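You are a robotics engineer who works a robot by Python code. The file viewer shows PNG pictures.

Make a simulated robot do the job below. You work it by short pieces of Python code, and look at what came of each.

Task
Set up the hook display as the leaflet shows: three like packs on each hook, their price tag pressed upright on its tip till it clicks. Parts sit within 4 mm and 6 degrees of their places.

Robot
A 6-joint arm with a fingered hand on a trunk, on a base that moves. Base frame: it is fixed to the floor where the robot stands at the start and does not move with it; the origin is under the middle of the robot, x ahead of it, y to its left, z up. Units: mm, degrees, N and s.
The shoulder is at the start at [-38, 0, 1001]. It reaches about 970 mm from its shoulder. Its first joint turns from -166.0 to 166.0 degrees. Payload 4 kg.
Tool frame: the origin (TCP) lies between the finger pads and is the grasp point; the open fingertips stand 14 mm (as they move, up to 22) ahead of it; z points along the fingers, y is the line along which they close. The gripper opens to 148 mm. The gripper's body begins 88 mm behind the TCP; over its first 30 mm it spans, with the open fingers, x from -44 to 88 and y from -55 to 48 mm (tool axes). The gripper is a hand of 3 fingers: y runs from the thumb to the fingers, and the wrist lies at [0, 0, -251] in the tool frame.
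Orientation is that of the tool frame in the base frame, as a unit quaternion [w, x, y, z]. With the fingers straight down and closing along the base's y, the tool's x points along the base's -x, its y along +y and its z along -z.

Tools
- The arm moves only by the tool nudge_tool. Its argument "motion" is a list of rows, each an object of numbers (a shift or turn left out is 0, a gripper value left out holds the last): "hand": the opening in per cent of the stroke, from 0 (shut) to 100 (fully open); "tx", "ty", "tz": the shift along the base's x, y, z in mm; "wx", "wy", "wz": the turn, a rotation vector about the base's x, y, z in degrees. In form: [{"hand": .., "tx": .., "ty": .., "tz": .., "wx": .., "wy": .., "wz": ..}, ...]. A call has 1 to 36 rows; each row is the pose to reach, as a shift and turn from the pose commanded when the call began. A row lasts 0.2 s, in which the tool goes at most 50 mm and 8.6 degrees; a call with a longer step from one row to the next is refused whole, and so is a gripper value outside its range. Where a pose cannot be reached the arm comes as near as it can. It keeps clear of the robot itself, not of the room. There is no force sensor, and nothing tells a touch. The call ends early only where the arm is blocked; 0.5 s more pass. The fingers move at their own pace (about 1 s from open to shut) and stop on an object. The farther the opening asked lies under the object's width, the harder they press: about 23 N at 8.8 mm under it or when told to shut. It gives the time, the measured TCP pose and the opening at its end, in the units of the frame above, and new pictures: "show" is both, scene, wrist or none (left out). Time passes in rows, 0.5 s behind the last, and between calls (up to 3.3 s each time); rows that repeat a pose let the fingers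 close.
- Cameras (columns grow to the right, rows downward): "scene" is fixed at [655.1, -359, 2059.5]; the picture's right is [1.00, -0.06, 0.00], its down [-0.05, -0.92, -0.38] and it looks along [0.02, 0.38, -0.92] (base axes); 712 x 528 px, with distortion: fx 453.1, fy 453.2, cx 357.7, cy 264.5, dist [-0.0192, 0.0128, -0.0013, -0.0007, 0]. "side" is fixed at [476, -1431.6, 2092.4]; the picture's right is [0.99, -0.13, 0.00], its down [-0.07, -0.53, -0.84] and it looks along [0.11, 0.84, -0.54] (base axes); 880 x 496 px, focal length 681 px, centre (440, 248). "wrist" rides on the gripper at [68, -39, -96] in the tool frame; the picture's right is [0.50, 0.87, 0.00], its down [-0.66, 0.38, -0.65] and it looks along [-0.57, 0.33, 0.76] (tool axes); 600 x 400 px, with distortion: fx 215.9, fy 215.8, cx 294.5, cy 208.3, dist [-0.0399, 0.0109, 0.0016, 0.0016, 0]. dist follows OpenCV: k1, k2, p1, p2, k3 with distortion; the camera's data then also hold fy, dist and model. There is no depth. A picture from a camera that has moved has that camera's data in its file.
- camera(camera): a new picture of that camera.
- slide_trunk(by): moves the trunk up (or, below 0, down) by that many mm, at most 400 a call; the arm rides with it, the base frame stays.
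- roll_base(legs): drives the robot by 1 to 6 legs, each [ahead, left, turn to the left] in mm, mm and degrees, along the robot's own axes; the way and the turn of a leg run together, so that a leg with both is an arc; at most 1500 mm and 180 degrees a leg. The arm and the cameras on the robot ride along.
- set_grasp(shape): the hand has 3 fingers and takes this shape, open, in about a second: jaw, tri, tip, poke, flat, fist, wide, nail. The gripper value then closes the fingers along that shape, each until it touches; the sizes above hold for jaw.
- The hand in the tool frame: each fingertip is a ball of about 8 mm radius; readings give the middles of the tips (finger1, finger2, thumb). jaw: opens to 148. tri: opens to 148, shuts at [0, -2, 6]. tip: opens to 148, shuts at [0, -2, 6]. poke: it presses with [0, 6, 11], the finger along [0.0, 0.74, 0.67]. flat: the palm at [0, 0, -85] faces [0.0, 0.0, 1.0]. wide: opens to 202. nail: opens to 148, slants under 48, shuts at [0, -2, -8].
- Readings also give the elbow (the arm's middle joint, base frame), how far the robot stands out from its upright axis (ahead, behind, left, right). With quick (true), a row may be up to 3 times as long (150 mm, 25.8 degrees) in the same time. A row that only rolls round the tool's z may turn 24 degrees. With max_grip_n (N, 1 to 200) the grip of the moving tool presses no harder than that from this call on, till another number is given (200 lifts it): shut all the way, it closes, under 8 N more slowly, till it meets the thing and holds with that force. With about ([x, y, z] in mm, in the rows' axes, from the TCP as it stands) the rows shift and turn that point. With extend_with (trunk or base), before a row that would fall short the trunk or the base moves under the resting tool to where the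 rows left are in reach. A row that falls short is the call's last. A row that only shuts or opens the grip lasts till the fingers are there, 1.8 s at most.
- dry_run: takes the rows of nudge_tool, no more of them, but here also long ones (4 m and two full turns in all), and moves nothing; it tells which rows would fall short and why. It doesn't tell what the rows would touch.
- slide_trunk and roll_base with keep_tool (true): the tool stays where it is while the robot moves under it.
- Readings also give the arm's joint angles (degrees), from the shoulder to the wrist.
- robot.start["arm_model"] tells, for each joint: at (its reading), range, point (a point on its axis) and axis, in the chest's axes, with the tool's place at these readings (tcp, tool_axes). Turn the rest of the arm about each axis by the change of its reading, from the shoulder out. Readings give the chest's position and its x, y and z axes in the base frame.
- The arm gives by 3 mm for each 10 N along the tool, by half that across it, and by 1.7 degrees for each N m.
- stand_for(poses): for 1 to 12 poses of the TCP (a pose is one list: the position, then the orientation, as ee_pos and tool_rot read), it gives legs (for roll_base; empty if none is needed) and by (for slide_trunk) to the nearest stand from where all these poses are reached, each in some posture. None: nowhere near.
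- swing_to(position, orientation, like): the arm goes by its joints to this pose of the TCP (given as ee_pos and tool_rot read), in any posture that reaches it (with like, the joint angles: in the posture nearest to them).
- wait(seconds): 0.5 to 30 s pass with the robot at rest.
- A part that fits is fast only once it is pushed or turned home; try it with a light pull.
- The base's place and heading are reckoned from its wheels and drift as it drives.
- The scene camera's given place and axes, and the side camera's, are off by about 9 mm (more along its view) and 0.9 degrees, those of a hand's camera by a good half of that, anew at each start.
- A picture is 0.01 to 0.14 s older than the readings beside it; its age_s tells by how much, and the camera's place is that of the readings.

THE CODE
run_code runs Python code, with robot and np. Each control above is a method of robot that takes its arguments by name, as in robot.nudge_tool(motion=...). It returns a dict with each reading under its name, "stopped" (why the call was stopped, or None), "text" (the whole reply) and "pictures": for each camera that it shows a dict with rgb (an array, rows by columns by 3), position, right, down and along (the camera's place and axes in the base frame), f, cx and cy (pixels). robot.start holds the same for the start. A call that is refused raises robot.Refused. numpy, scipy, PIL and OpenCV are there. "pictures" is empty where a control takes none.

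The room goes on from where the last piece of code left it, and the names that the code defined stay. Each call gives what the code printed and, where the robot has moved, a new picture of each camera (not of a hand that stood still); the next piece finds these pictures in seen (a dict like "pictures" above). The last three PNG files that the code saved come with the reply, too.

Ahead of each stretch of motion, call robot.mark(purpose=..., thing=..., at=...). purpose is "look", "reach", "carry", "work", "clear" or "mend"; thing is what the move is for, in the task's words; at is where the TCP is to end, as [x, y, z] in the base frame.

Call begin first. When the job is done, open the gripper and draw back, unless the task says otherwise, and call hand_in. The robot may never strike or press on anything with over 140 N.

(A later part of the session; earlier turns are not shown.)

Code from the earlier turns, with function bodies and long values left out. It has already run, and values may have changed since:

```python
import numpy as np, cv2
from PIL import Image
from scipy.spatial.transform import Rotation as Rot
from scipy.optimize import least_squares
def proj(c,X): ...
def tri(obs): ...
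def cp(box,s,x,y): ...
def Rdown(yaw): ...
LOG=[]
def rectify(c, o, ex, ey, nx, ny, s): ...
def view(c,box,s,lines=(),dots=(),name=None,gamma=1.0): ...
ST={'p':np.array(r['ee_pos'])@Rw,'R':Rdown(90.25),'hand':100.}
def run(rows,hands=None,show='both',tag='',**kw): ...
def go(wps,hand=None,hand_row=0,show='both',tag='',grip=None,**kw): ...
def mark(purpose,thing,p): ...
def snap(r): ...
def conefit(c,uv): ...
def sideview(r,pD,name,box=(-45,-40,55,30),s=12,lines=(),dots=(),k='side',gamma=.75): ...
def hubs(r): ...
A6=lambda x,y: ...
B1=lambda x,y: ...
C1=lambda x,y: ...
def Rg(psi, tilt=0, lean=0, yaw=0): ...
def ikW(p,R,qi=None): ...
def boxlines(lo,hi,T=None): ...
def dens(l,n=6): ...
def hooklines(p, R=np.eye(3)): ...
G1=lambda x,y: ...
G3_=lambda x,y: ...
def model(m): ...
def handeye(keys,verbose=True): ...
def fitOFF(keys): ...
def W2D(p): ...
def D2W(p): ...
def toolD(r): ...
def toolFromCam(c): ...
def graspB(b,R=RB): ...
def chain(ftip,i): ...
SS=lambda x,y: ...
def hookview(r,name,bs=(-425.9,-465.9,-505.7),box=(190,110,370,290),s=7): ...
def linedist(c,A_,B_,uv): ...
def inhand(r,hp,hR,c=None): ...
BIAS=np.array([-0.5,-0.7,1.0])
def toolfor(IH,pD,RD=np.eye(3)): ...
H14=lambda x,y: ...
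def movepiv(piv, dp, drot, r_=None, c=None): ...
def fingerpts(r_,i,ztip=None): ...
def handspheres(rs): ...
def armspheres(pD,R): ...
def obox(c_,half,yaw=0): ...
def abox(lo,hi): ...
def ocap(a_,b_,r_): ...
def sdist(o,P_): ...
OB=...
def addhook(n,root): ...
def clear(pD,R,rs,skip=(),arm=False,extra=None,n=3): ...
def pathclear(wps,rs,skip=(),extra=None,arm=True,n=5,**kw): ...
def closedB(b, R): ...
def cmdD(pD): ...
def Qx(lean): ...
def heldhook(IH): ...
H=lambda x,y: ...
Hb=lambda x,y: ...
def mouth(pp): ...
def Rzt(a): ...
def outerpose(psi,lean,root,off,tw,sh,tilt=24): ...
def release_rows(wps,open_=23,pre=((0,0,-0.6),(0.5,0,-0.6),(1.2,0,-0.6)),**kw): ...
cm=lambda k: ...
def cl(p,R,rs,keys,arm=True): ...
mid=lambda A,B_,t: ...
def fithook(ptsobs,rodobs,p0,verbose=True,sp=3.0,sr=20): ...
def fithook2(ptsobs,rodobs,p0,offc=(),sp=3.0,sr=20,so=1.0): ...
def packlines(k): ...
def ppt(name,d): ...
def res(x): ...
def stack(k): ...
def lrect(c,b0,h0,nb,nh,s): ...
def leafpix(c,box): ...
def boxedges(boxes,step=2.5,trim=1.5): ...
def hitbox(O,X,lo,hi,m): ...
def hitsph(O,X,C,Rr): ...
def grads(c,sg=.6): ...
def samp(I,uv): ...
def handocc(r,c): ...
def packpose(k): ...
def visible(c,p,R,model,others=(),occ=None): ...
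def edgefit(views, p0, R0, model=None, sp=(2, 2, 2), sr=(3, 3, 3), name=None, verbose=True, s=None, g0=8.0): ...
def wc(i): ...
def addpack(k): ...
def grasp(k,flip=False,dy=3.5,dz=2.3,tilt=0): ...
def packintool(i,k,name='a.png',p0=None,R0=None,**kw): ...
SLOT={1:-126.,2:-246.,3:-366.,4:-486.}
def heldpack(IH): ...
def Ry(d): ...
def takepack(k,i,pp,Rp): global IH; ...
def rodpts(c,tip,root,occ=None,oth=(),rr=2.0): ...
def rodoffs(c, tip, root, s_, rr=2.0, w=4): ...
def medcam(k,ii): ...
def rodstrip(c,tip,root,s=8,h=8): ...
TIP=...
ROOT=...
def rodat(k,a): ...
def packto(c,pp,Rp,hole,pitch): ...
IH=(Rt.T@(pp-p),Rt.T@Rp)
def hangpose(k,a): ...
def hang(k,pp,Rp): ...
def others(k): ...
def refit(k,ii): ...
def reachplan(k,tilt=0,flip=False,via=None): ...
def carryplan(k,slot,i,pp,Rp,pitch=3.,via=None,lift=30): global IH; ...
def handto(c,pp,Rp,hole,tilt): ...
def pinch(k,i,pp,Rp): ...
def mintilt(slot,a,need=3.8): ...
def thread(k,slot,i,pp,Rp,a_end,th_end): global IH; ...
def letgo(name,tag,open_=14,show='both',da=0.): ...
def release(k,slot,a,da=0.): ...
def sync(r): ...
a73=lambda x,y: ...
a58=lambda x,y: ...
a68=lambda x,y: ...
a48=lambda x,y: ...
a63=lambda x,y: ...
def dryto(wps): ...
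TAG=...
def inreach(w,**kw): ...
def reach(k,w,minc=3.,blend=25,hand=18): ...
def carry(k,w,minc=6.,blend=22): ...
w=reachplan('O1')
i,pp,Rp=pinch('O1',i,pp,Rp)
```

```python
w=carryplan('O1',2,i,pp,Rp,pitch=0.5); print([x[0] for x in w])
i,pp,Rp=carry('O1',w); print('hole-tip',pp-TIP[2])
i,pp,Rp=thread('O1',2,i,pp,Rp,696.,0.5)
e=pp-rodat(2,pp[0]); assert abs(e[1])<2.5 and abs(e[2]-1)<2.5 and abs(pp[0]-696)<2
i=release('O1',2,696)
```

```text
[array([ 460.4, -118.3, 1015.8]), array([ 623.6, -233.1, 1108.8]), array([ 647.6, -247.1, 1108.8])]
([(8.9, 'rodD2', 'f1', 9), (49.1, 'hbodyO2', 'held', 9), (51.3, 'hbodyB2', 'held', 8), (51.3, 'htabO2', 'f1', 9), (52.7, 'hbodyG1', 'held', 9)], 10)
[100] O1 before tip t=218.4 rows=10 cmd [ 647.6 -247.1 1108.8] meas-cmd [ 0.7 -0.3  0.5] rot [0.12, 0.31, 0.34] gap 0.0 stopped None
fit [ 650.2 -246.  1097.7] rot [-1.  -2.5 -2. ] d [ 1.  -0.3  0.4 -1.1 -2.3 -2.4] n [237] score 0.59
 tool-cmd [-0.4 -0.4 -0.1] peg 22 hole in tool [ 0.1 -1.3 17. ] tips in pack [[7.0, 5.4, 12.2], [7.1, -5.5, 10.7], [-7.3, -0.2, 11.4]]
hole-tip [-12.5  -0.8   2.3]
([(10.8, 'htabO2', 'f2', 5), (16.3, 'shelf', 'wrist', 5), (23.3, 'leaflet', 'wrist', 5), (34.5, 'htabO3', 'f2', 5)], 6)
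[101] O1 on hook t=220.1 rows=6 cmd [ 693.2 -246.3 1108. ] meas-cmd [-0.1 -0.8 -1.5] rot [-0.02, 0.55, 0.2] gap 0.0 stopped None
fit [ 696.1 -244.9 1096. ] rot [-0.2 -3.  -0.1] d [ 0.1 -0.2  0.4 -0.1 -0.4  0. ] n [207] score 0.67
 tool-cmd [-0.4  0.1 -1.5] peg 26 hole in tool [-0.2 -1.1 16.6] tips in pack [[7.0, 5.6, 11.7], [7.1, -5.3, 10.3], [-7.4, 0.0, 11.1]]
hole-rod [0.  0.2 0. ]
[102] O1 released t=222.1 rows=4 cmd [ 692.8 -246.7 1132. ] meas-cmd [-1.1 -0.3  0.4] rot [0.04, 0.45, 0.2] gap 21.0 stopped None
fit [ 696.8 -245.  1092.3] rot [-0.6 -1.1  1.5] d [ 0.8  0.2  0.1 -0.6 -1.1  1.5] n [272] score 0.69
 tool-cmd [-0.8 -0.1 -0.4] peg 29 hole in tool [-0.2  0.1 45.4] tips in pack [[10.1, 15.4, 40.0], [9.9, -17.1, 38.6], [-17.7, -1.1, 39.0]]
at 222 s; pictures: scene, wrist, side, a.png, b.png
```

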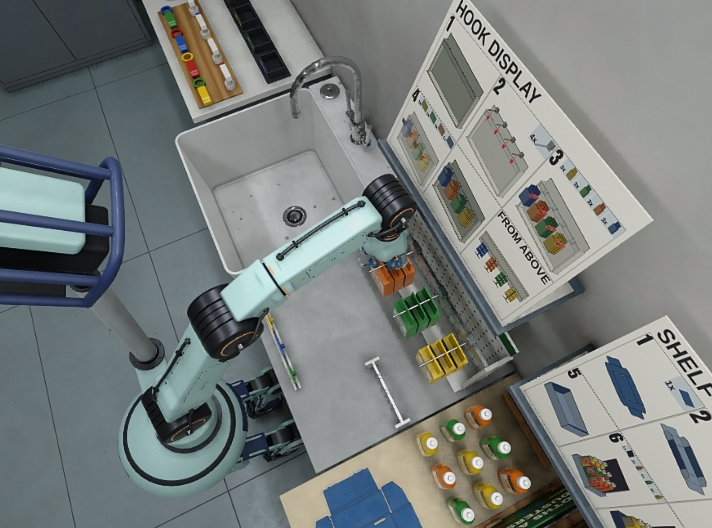

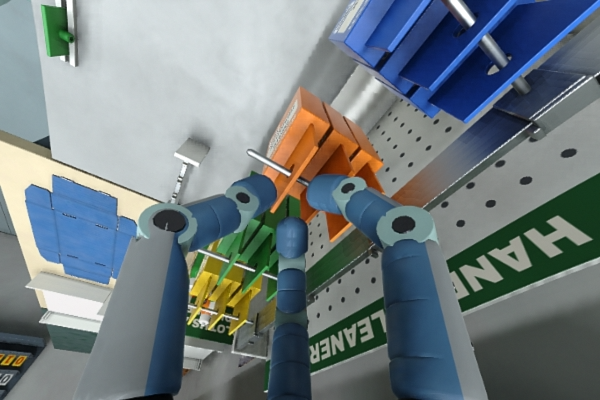

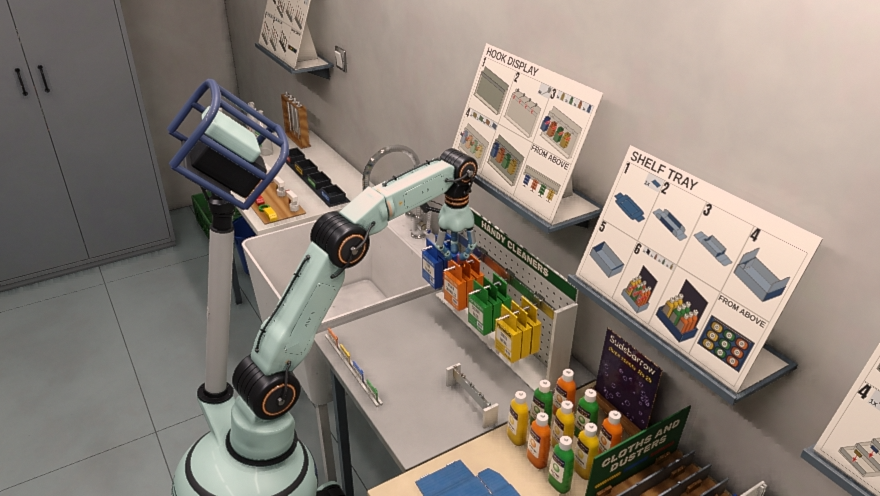

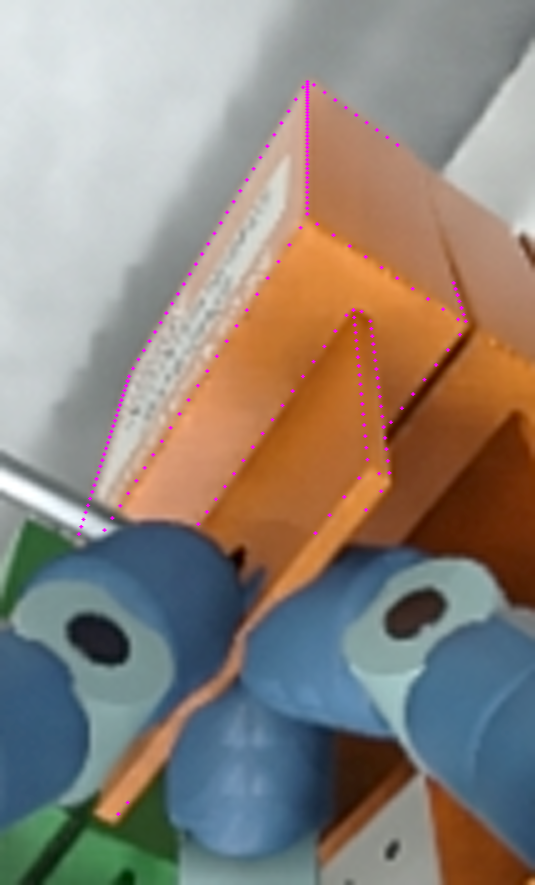

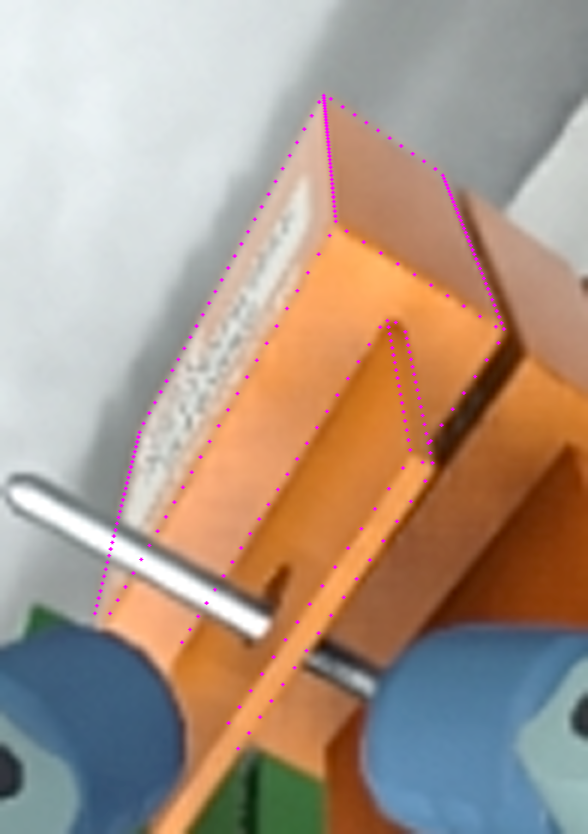

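```python
def backview(c,t_,a_,s=16,hw=33,hh=22):
    return rectify(c,[a_,t_[1]-hw,873+hh],[0,1,0],[0,0,-1],2*hw,2*hh,s)
ims=[]
for k,j in (('Y',48),('Y',47),('Y',84),('O',89)):
    im=backview(wc(j),TAG[k],408.,s=20,hw=15,hh=12).copy()
    for v in range(0,30,5): im[:8,v*20]=255
    for v in range(0,24,2): im[v*20,:8]=255
    ims.append((255*(im/255.)**.8).astype(np.uint8)); print(k,j,wc(j)['position'])
Image.fromarray(np.vstack([np.hstack(ims[:2]),np.hstack(ims[2:])])).save('a.png')
Image.fromarray(np.hstack([view(LOG[89]['pictures']['wrist'],(110,0,190,130),8,gamma=.8),view(LOG[99]['pictures']['wrist'],(195,10,275,140),8,gamma=.8)])).save('b.png')
Image.fromarray(np.hstack([view(LOG[84]['pictures']['wrist'],(115,0,185,130),8,gamma=.8),view(LOG[94]['pictures']['wrist'],(195,50,265,180),8,gamma=.8)])).save('c.png')
```

```text
Y 48 [ 583.  -145.5 1082.4]
Y 47 [ 583.3 -145.1 1082.3]
Y 84 [ 492.4  -99.1 1082.2]
O 89 [ 491.2  -11.  1082. ]
at 222 s; pictures: a.png, b.png, c.png
```

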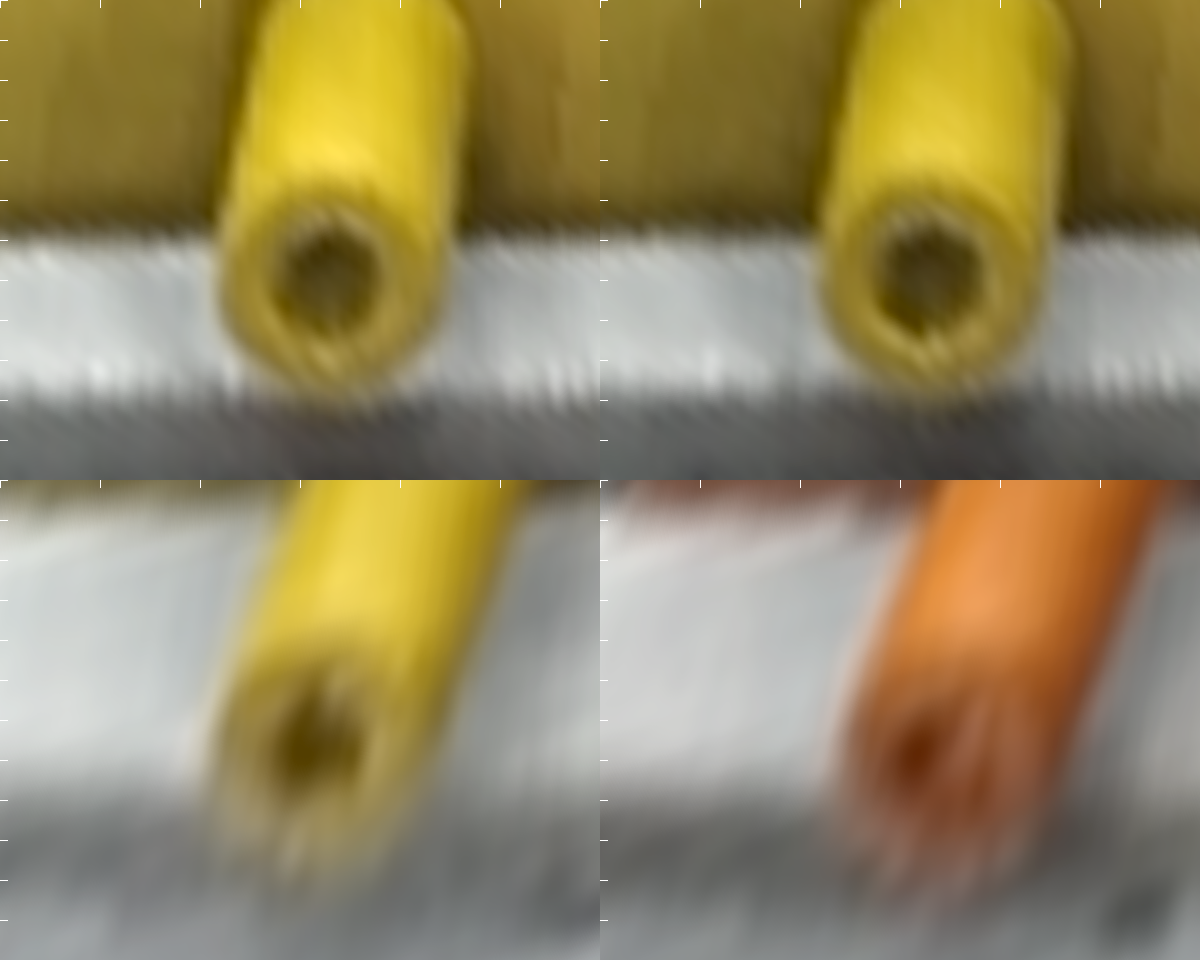

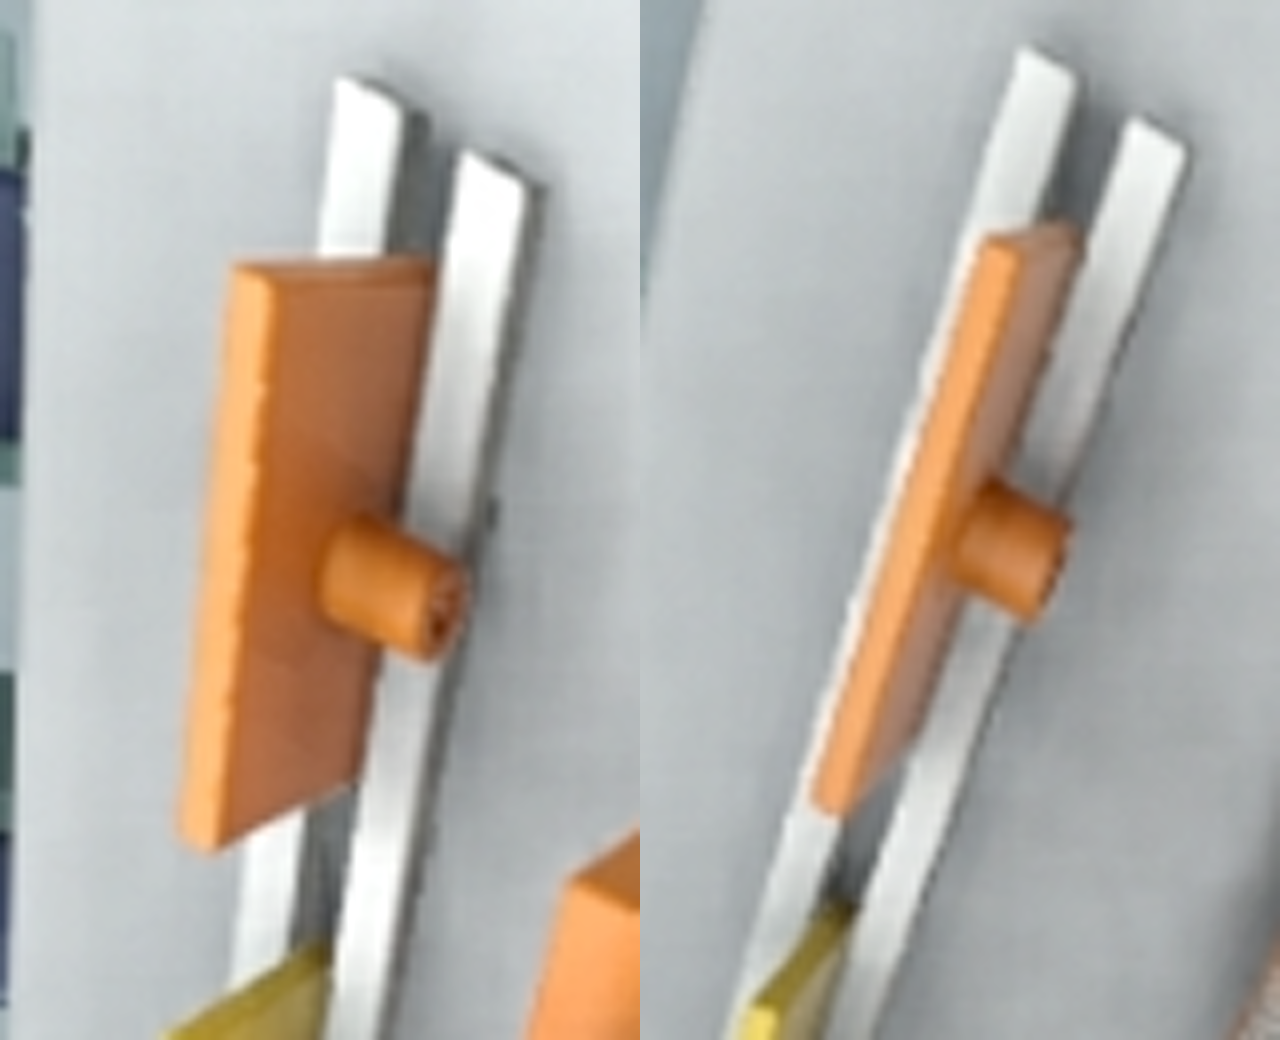

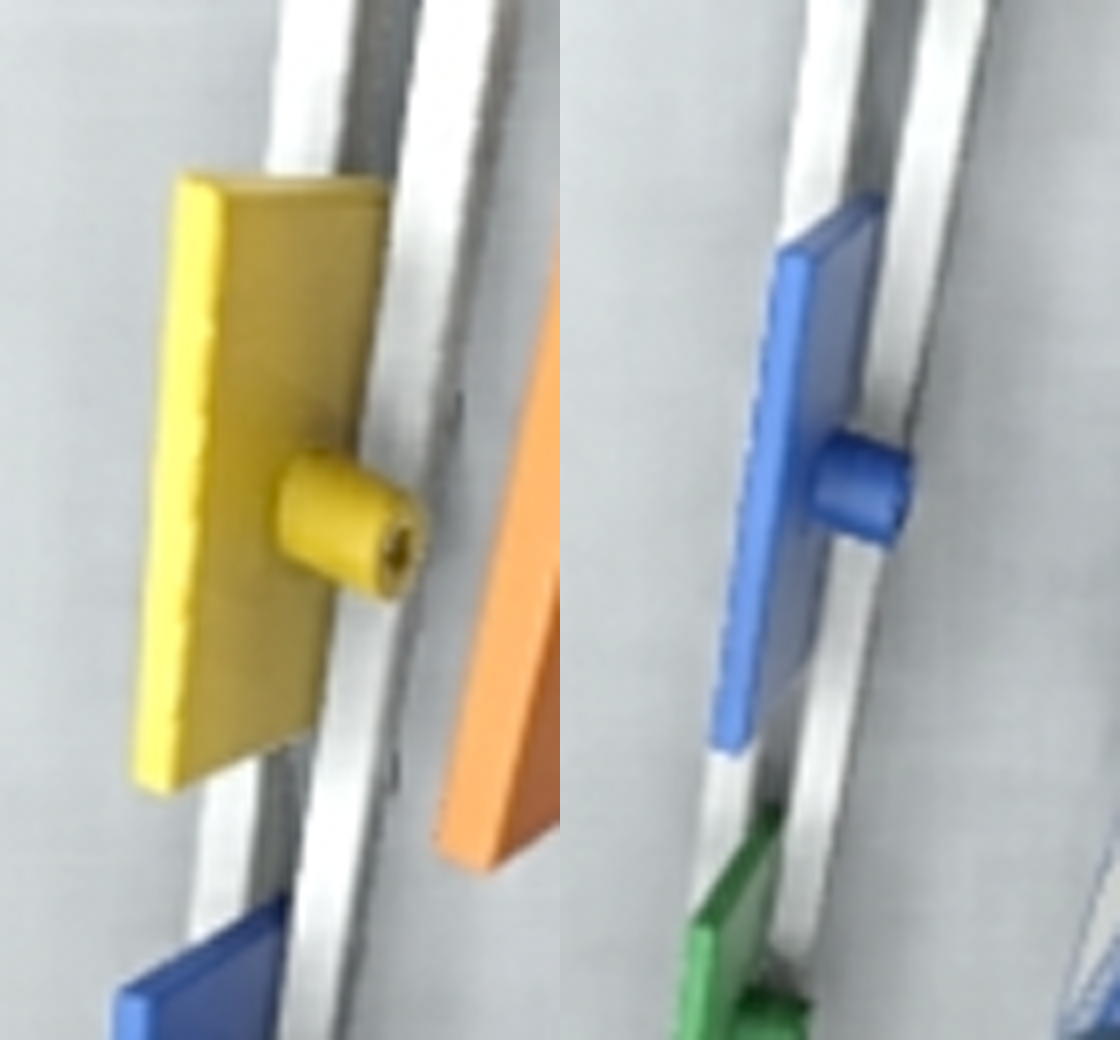

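```python
a89=lambda x,y:(89,cp((110,0),8,x,y)); a99=lambda x,y:(99,cp((195,10),8,x-640,y)); a84=lambda x,y:(84,cp((115,0),8,x,y)); a94=lambda x,y:(94,cp((195,50),8,x-560,y))
b73=lambda x,y:(73,cp((90,0),7,x,y)); b58=lambda x,y:(58,cp((110,0),6,x,y)); b68=lambda x,y:(68,cp((180,0),6,x-480,y)); b48=lambda x,y:(48,cp((0,0),6,x,y)); b63=lambda x,y:(63,cp((0,100),6,x-660,y))
TO={'O':[('fl',*a89(234,262)),('bl',*a89(276,276)),('fr',*a89(177,840)),('br',*a89(217,855)),('e',*a89(445,613)),('fl',*a99(981,233)),('bl',*a99(1019,249)),('fr',*a99(809,801)),('br',*a99(842,819)),('e',*a99(1052,568))],
'Y':[('fl',*a84(179,172)),('bl',*a84(225,187)),('fr',*a84(132,785)),('br',*a84(174,799)),('e',*a84(398,548)),('e',*b48(412,196)),('br',*b48(325,454)),('bl',*a99(777,1011))],
'B':[('fl',*a94(779,246)),('bl',*a94(809,257)),('fr',*a94(709,746)),('br',*a94(742,756)),('e',*a94(902,502)),('e',*b58(347,312)),('fr',*b58(132,487)),('br',*b58(162,499)),('e',*b63(897,356)),('br',*b63(745,507)),('bl',*b48(421,645)),('bl',*a84(143,993)),('br',*b73(280,158)),('fr',*b73(264,181))],
'G':[('fl',*b73(500,385)),('bl',*b73(520,366)),('fr',*b73(935,780)),('br',*b73(952,760)),('e',*b73(853,480)),('fl',*b58(111,651)),('bl',*b58(134,659)),('fr',*b58(80,946)),('br',*b58(104,956)),('e',*b58(251,803)),('fl',*b68(663,195)),('bl',*b68(689,204)),('fr',*b68(538,627)),('br',*b68(564,640)),('e',*b68(732,458))]}
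cams=sorted({o[1] for v in TO.values() for o in v}); tk=list(TO)
def tpt(n,d): 
    t,w_,h,L=d; return np.array([L,0,0]) if n=='e' else np.array([t/2*(1 if n[0]=='b' else -1),w_*(1 if n[1]=='l' else -1),h])
def tres(x):
    o=[]
    for j,k in enumerate(tk):
        y=x[4+6*j:10+6*j]; R=Rot.from_rotvec(np.radians(y[3:])).as_matrix()
        for n,ci,uv in TO[k]:
            dc=x[28+3*cams.index(ci):31+3*cams.index(ci)]
            o+=list((proj(wc(ci),TAG[k]+y[:3]+R@tpt(n,x[:4])-dc)[0]-uv)/.4)
        o+=list(y/[3,3,1,.2,4,1.5])+[(y[2]-x[6])/.2]
    return np.r_[o,x[28:]/.8]
s=least_squares(tres,np.r_[3.5,28,18,12,np.zeros(24+3*len(cams))],loss='soft_l1'); sd_=np.sqrt(np.diag(np.linalg.inv(s.jac.T@s.jac)))
print('t,w,h,L',s.x[:4].round(2).tolist(),sd_[:4].round(2).tolist(),'max res',abs(s.fun).max())
TP={}
for j,k in enumerate(tk):
    y=s.x[4+6*j:10+6*j]; TP[k]=(TAG[k]+y[:3],Rot.from_rotvec(np.radians(y[3:])).as_matrix()); print(k,TP[k][0],y[3:],sd_[4+6*j:10+6*j].round(1))
print(cams,s.x[28:].reshape(-1,3))
for n,o_ in {'front bar end f':[a89(336,75),a99(1021,45)],'front bar end b':[a89(403,108),a99(1078,78)],'back bar end f':[a89(462,147),a99(1130,115)],'back bar end b':[a89(528,180),a99(1188,150)]}.items():
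    print(n,*tri([(wc(ci),uv) for ci,uv in o_]))
```

```text
t,w,h,L [3.27, 27.75, 19.0, 12.86] [0.13, 0.1, 0.51, 0.71] max res 2.7586410771668213
O [395.3 -96.8 872.5] [0.  4.2 0.2] [0.9 0.5 0.5 0.2 2.2 0.2]
Y [ 395.2 -177.   872.6] [-0.   4.9  0.4] [0.9 0.4 0.5 0.2 2.4 0.3]
B [ 395.1 -256.6  872.5] [-0.   3.8  0.1] [0.9 0.4 0.5 0.2 2.3 0.3]
G [ 395.2 -336.3  872.5] [0.  4.2 0.3] [0.9 0.5 0.5 0.2 2.2 0.2]
[48, 58, 63, 68, 73, 84, 89, 94, 99] [[ 0.  -0.6  0.4]
 [ 0.   0.5  0.2]
 [-0.3 -0.3  0.7]
 [ 0.3  0.5 -0.3]
 [-0.8  0.  -0.1]
 [ 0.2  0.  -0.2]
 [-0.1 -0.4 -0.1]
 [ 0.3  0.2  0.2]
 [ 0.4 -0.3  0.4]]
front bar end f [388.  -57.2 863.6] [array([-0. , -0.1]), array([0. , 0.1])]
front bar end b [393.5 -56.9 862.3] [array([0. , 0.1]), array([-0. , -0.1])]
back bar end f [399.1 -57.1 862.2] [array([0. , 0.1]), array([-0. , -0.1])]
back bar end b [405.  -56.8 861.3] [array([0.1, 0.4]), array([-0. , -0.4])]
at 222 s; pictures: none, as the robot has not moved
```

```python
def tipstrip(c,tip,root,s=22,h=5,L=26):
    O=c['position']; d=(root-tip)/np.linalg.norm(root-tip); n=np.cross(d,tip-O); n/=np.linalg.norm(n)
    v=tip-O; v/=np.linalg.norm(v)
    im=rectify(c,tip-d*6+n*h,d,-n,L,2*h,s).copy(); im=(255*(im/255.)**.8).astype(np.uint8)
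    for x in range(0,im.shape[1],s): im[h*s,x:x+3]=(255,0,0)
    for y in range(0,im.shape[0],s): im[y,6*s-3:6*s+4]=(255,0,0)
    im[-2:]=0; im[:,-2:]=0
    return im,n,v
pairs=[(1,97),(1,87),(2,102),(2,97),(3,66),(3,102),(4,92),(4,66),(3,100),(2,96)]
ims=[]
for k,j in pairs:
    im,n,v=tipstrip(wc(j),TIP[k],ROOT[k]); cv2.putText(im,f'{k}@{j}',(4,18),0,.6,(0,0,255),2); ims.append(im); print(k,j,'n',n.round(2).tolist(),'v',v.round(2).tolist(),'d %.0f'%np.linalg.norm(wc(j)['position']-TIP[k]))
Image.fromarray(np.vstack([np.hstack(ims[j:j+2]) for j in range(0,10,2)])).save('a.png')
```

```text
1 97 n [0.01, 0.87, -0.5] v [0.03, -0.5, -0.87] d 152
1 87 n [0.01, 0.89, -0.46] v [-0.07, -0.46, -0.89] d 149
2 102 n [0.01, 0.89, -0.46] v [0.05, -0.46, -0.89] d 151
2 97 n [0.01, 0.56, -0.83] v [0.02, -0.83, -0.56] d 234
3 66 n [0.01, 0.87, -0.5] v [0.02, -0.5, -0.87] d 152
3 102 n [0.01, 0.58, -0.81] v [0.04, -0.81, -0.58] d 231
4 92 n [0.01, 0.87, -0.48] v [0.04, -0.48, -0.87] d 152
4 66 n [0.01, 0.56, -0.83] v [0.01, -0.83, -0.56] d 238
3 100 n [0.01, 0.5, -0.86] v [0.22, -0.84, -0.49] d 226
2 96 n [0.01, 0.49, -0.87] v [0.02, -0.87, -0.49] d 220
at 222 s; pictures: a.png
```

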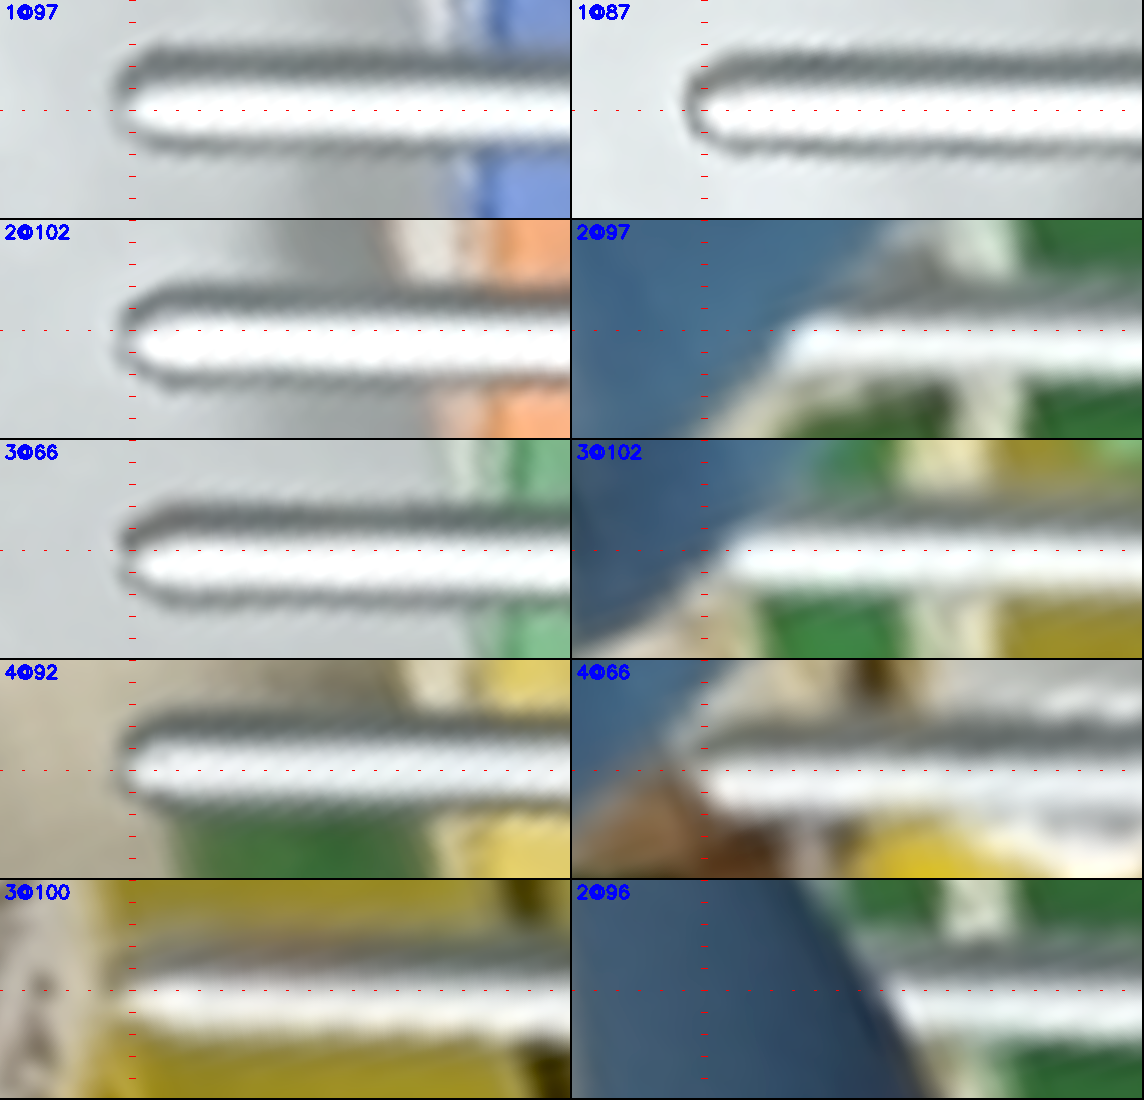

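```python
TIP={1:np.array([662.1,-127.2,1095.35]),2:np.array([662.1,-245.5,1095.3]),3:np.array([662.1,-365.5,1095.3]),4:np.array([662.1,-486.6,1095.35])}
ROOT={k:np.array([779.5,b_,1097.4]) for k,b_ in {1:-127.3,2:-245.1,3:-365.1,4:-486.6}.items()}
for k in SLOT: OB['rodD%d'%k]=ocap(ROOT[k],TIP[k]+[2.5,0,0],2.5)
TB=[(np.array([-1.65,-27.75,-18.]),np.array([1.65,27.75,18.6]))]; BL=12.4; BR=5.6
OB['holder']=abox([388,-377,854],[405,-57,862.6])
def addtag(k):
    p_,R_=TP[k]; OB['tag'+k]=('b',p_.copy(),np.array([1.65,27.75,18.5]),R_.copy()); OB['boss'+k]=ocap(p_+R_@[2,0,0],p_+R_@[BL-3,0,0],BR)
for k in TP: addtag(k)
def tagmodel(c,p,R):
    Pp,Tt=boxedges(TB,step=1.5,trim=2); Pp=list(Pp);Tt=list(Tt); O=(c['position']-p)@R; a0=np.arctan2(O[2],O[1]); h=np.arccos(BR/np.hypot(O[1],O[2]))
    for sg in (-1,1):
        for x in np.arange(3,BL-1,1.): Pp.append([x,BR*np.cos(a0+sg*h),BR*np.sin(a0+sg*h)]); Tt.append([1,0,0])
    for a_ in np.linspace(a0-h,a0+h,14)[1:-1]: Pp.append([BL,BR*np.cos(a_),BR*np.sin(a_)]); Tt.append([0,-np.sin(a_),np.cos(a_)])
    return (np.array(Pp,float),np.array(Tt,float)),TB
HOLD=[(np.zeros(3),np.eye(3),[(np.array([388,-377,854.]),np.array([393,-57,862.])),(np.array([399.5,-377,854.]),np.array([405,-57,862.]))])]
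def tagintool(i,p0,R0,name='a.png',oth=(),**kw):
    c=wc(i); p,Rt=toolFromCam(c); occ=(c['occ'][0],c['occ'][1]-1.5)
    pp,Rp=edgefit([(c,list(oth),occ,1.)],p0,R0,model=tagmodel(c,p0,R0),name=name,**kw)
    print(' tool-cmd',(p-W2D(LOG[i]['cmd'][0])-BIAS).round(1),'peg',len(c['peg'][0]) if 'peg' in c else 0,'tag in tool',(Rt.T@(pp-p)).round(1),'rel rot',np.degrees(Rot.from_matrix(Rdown(0)@Rt.T@Rp).as_rotvec()).round(1),'tips in tag',((p+np.array(LOG[i]['fingertips'])@Rt.T-pp)@Rp).round(1).tolist())
    return pp,Rp
TCOL={'O':'orange price tag','G':'green price tag','Y':'yellow price tag','B':'blue price tag'}
def tagreach(k,via):
    pg=cmdD(TP[k][0]+[1.4,0,6.7]+np.array([0.3,0.1,1.2])); R=Rdown(0.2)
    w=[(np.array(v,float),R) for v in via]+[(pg+[2,0,38],R),(pg,R,70)]
    pc=pathclear(w,[28.7]*3,n=5,blend=20,w_=41); print(pc); assert pc[0][0][0]>1.0; assert inreach(w,blend=20,w_=41)
    mark('reach',TCOL[k],pg)
    r=go(w,hand=28,hand_row=4,blend=20,w_=41,tag='at tag '+k); i=len(LOG)-1
    return (i,*tagintool(i,*TP[k],oth=HOLD,sp=(1.2,1.2,1.),sr=(.4,2,.7)))
i,pp,Rp=tagreach('O',[(612,-205,1128),(440,-112,975)])
```

```text
([(5.1, 'holder', 'f1', 14), (5.7, 'tagO', 'f2', 13), (11.9, 'bossO', 'f2', 14), (12.1, 'table', 'f1', 14), (15.1, 'htabO1', 'f2', 1)], 15)
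[103] at tag O t=225.6 rows=15 cmd [392.2 -99.  874.3] meas-cmd [-0.3 -0.5  0. ] rot [0.1, 0.48, 0.5] gap 41.3 stopped None
fit [395.3 -96.1 872.2] rot [0.  3.1 0.3] d [ 0.   0.7 -0.3  0.  -1.1  0.1] n [149] score 0.72
 tool-cmd [-0.1  0.3 -1.1] peg 13 tag in tool [ 0.3 -1.5  7.1] rel rot [-0.1  2.6 -0.1] tips in tag [[16.1, 24.5, 1.9], [15.5, -24.4, 1.8], [-26.9, 0.6, -0.2]]
at 226 s; pictures: scene, wrist, side, a.png
```

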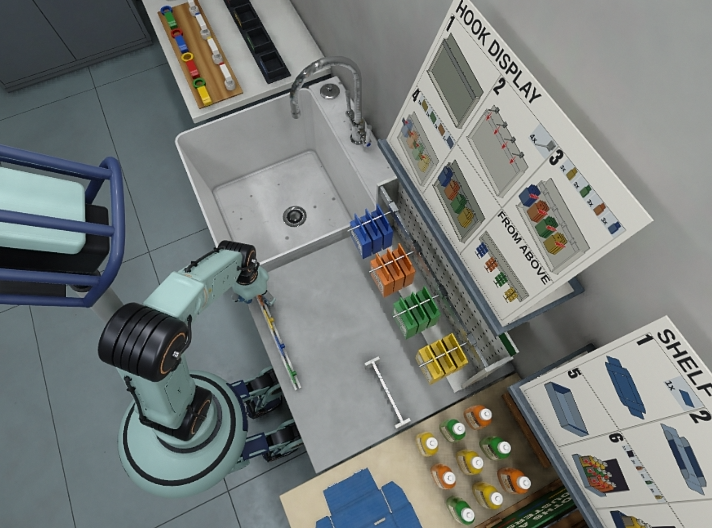

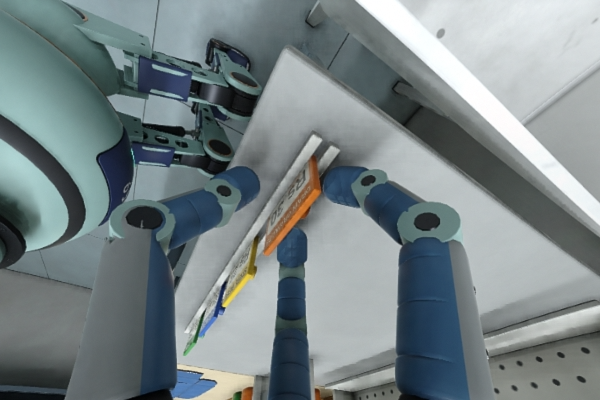

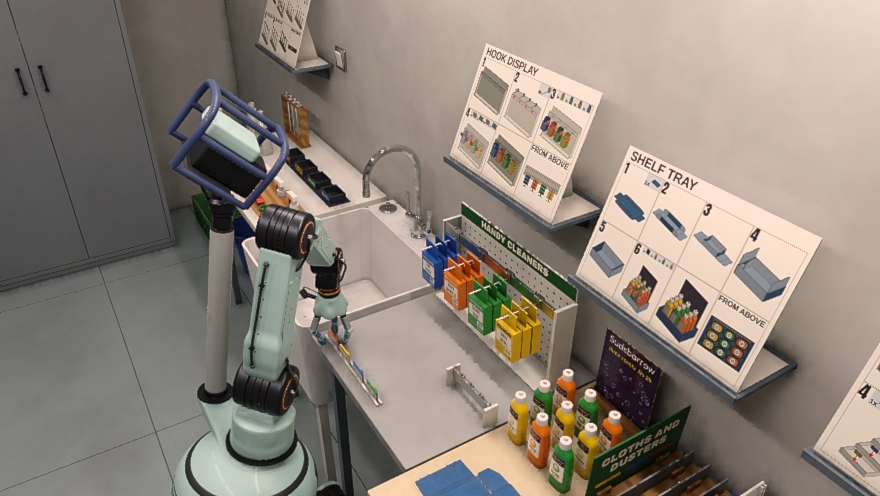

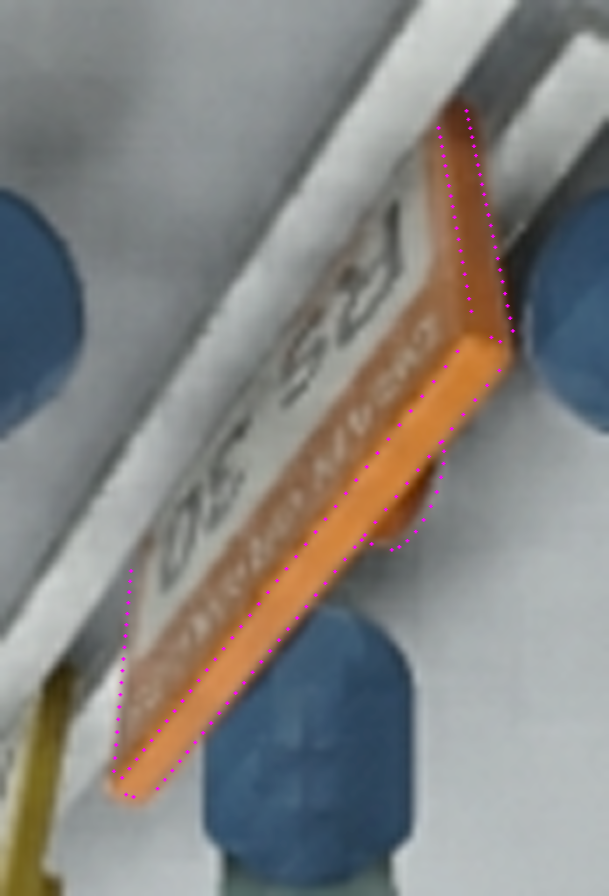

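```python
BL=11.7
r=run([(ST['p'],ST['R'])],[0],tag='grip tag O',max_grip_n=20); i=len(LOG)-1
print(r['fingertips'])
pp,Rp=tagintool(i,pp,Rot.from_euler('y',1,degrees=True).as_matrix(),oth=HOLD,sp=(1.5,1.2,1.),sr=(1.5,4,2))
```

```text
[104] grip tag O t=227.6 rows=1 cmd [392.2 -99.  874.3] meas-cmd [ 1.3 -0.3  0.6] rot [0.22, 0.29, 0.43] gap 9.3 stopped None
[[10.7, 6.5, 4.5], [-8.9, 5.0, 4.7], [0.4, -9.8, 4.4]]
fit [396.5 -95.7 872.4] rot [0.1 0.9 0.2] d [ 1.2  0.4  0.2  0.1 -0.1  0.2] n [127] score 0.74
 tool-cmd [ 0.8  0.6 -1.2] peg 13 tag in tool [ 0.4 -1.2  6.8] rel rot [ 0.   0.5 -0.2] tips in tag [[7.6, 10.3, 2.4], [6.2, -9.3, 2.2], [-8.6, -0.1, 2.4]]
at 228 s; pictures: scene, wrist, side, a.png
```

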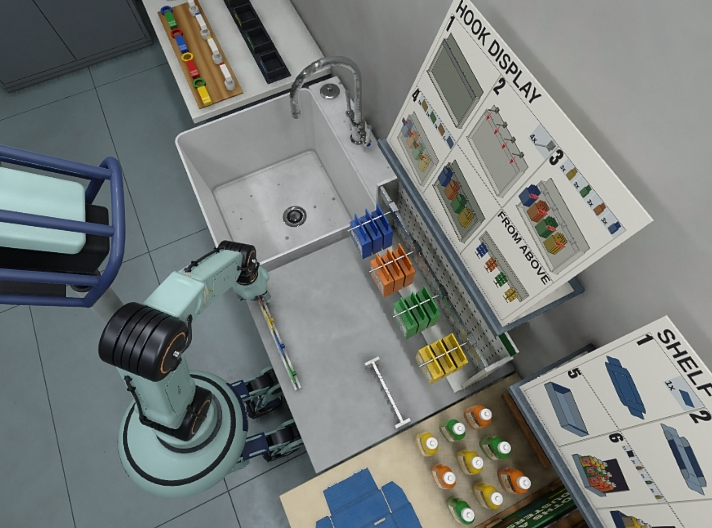

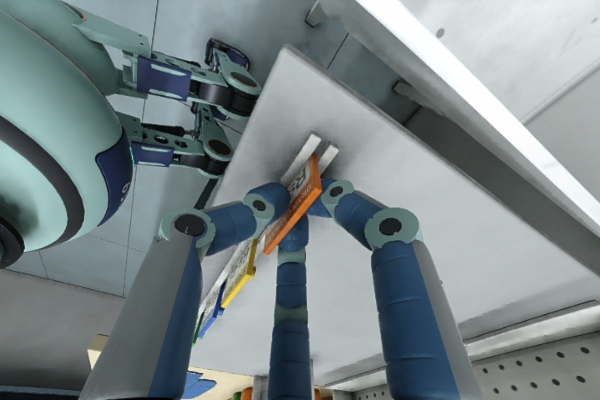

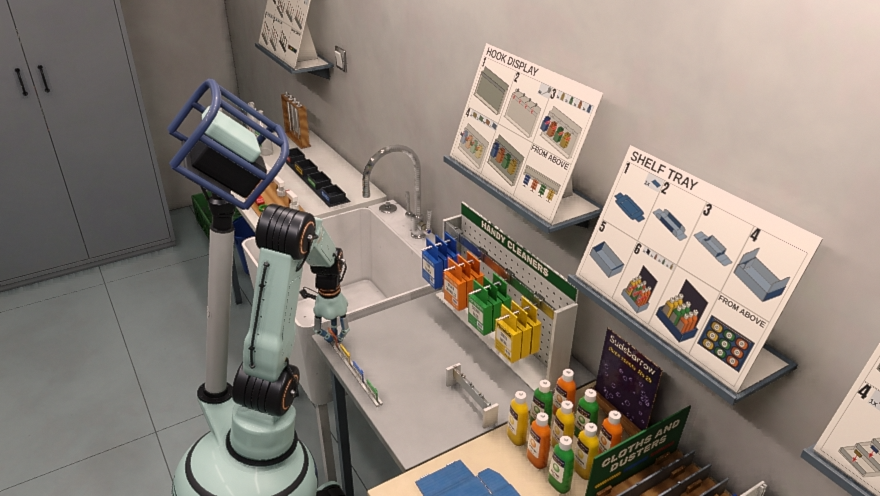

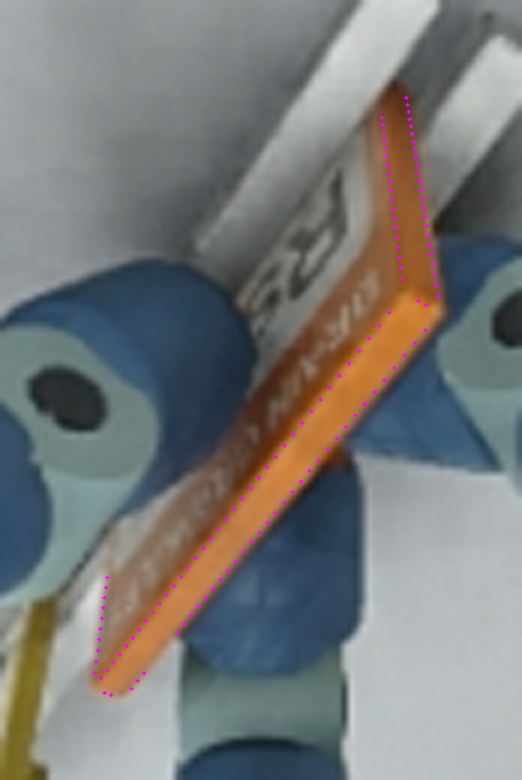

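```python
def heldtag(IH):
    P_=[[0,y,z] for y in (-26,-13,0,13,26) for z in (-16.5,0,17)]+[[7,0,0]]
    return np.array(P_,float)@IH[1].T+IH[0],np.r_[[2.]*15,5.6]
def tagcarry(k,slot,i,pp,Rp,via):
    global IH
    p,Rt=toolFromCam(wc(i)); IH=(Rt.T@(pp-p),Rt.T@Rp); OB.pop('tag'+k,None); OB.pop('boss'+k,None)
    pL,RL=toolfor(IH,TIP[slot]+[-BL-8,0,0]+np.array([0.5,0,0.8]),Ry(-1)); p0=ST['p'].copy(); sg=np.sign(p0[1]-pL[1])
    w=[(p0+[0,0,14],None,60),(p0+[4,0,40],None)]+[(np.array(v,float),RL) for v in via]+[(pL+[-26,sg*min(10,abs(p0[1]-pL[1])*.2),-3],RL),(pL,RL,90)]
    pc=pathclear(w,[11.5,11.5,10],skip=('table','holder'),extra=heldtag(IH),n=5,blend=14,w_=41); print(pc); assert pc[0][0][0]>3; assert inreach(w,blend=14,w_=41)
    mark('carry',TCOL[k],pL)
    r=go(w,tag='tag '+k+' before tip',blend=14,w_=41); i=len(LOG)-1; p,Rt=toolFromCam(wc(i)); print(r['fingertips'])
    pp,Rp=tagintool(i,p+Rt@IH[0],Rt@IH[1],sp=(1,1,1),sr=(2,3,2))
    print('mouth-tip',pp+Rp@[BL,0,0]-TIP[slot]); return i,pp,Rp
def mouthview(i,slot,pp,Rp):
    c=wc(i); snap(LOG[i]); circ=lambda x,r_:np.array([[x,r_*np.cos(t),r_*np.sin(t)] for t in np.linspace(0,2*np.pi,30)])@Rp.T+pp
    n=np.cross([1,0,0],TIP[slot]-c['position']); n/=np.linalg.norm(n)
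    L=[dens([TIP[slot]+n*s_+[2,0,0],rodat(slot,690)+n*s_]) for s_ in (-2.5,2.5)]+[circ(BL,BR)]
    view(c,(255,150,365,260),9,[proj(c,l) for l in L],[proj(c,TIP[slot])[0]],name='b.png',gamma=.75)
    sideview(LOG[i],TIP[slot]+[-8,0,0],'c.png',box=(-24,-20,28,18),s=18,dots=[TIP[slot]]+[pp+Rp@x for x in ([0,-27.75,18.6],[0,-27.75,-18],[0,27.75,18.6],[0,27.75,-18])])
i,pp,Rp=tagcarry('O',2,i,pp,Rp,[])
mouthview(i,2,pp,Rp)
```

```text
([(6.6, 'rodD2', 'held', 12), (20.3, 'tagY', 'f2', 0), (27.0, 'htabO1', 'f1', 12), (41.2, 'hbodyO1', 'held', 12), (44.7, 'bossY', 'f2', 0)], 13)
[105] tag O before tip t=230.7 rows=13 cmd [ 639.6 -247.3 1096.8] meas-cmd [-0.1 -0.5 -0.3] rot [0.35, 0.6, -0.04] gap 8.8 stopped None
[[10.2, 7.0, 4.3], [-7.9, 4.6, 5.0], [0.4, -9.8, 4.4]]
fit [ 642.4 -246.  1095.3] rot [-0.5  3.  -0.6] d [ 0.2 -0.1  0.1 -0.7  3.4 -0.6] n [139] score 0.69
 tool-cmd [-0.6 -0.4 -0.9] peg 20 tag in tool [ 0.3 -1.   6.8] rel rot [-0.7  3.9 -0.9] tips in tag [[7.7, 10.0, 3.1], [5.6, -8.1, 2.0], [-8.9, -0.0, 1.8]]
mouth-tip [-8.  -0.6 -0.6]
at 231 s; pictures: scene, wrist, side, a.png, b.png, c.png
```

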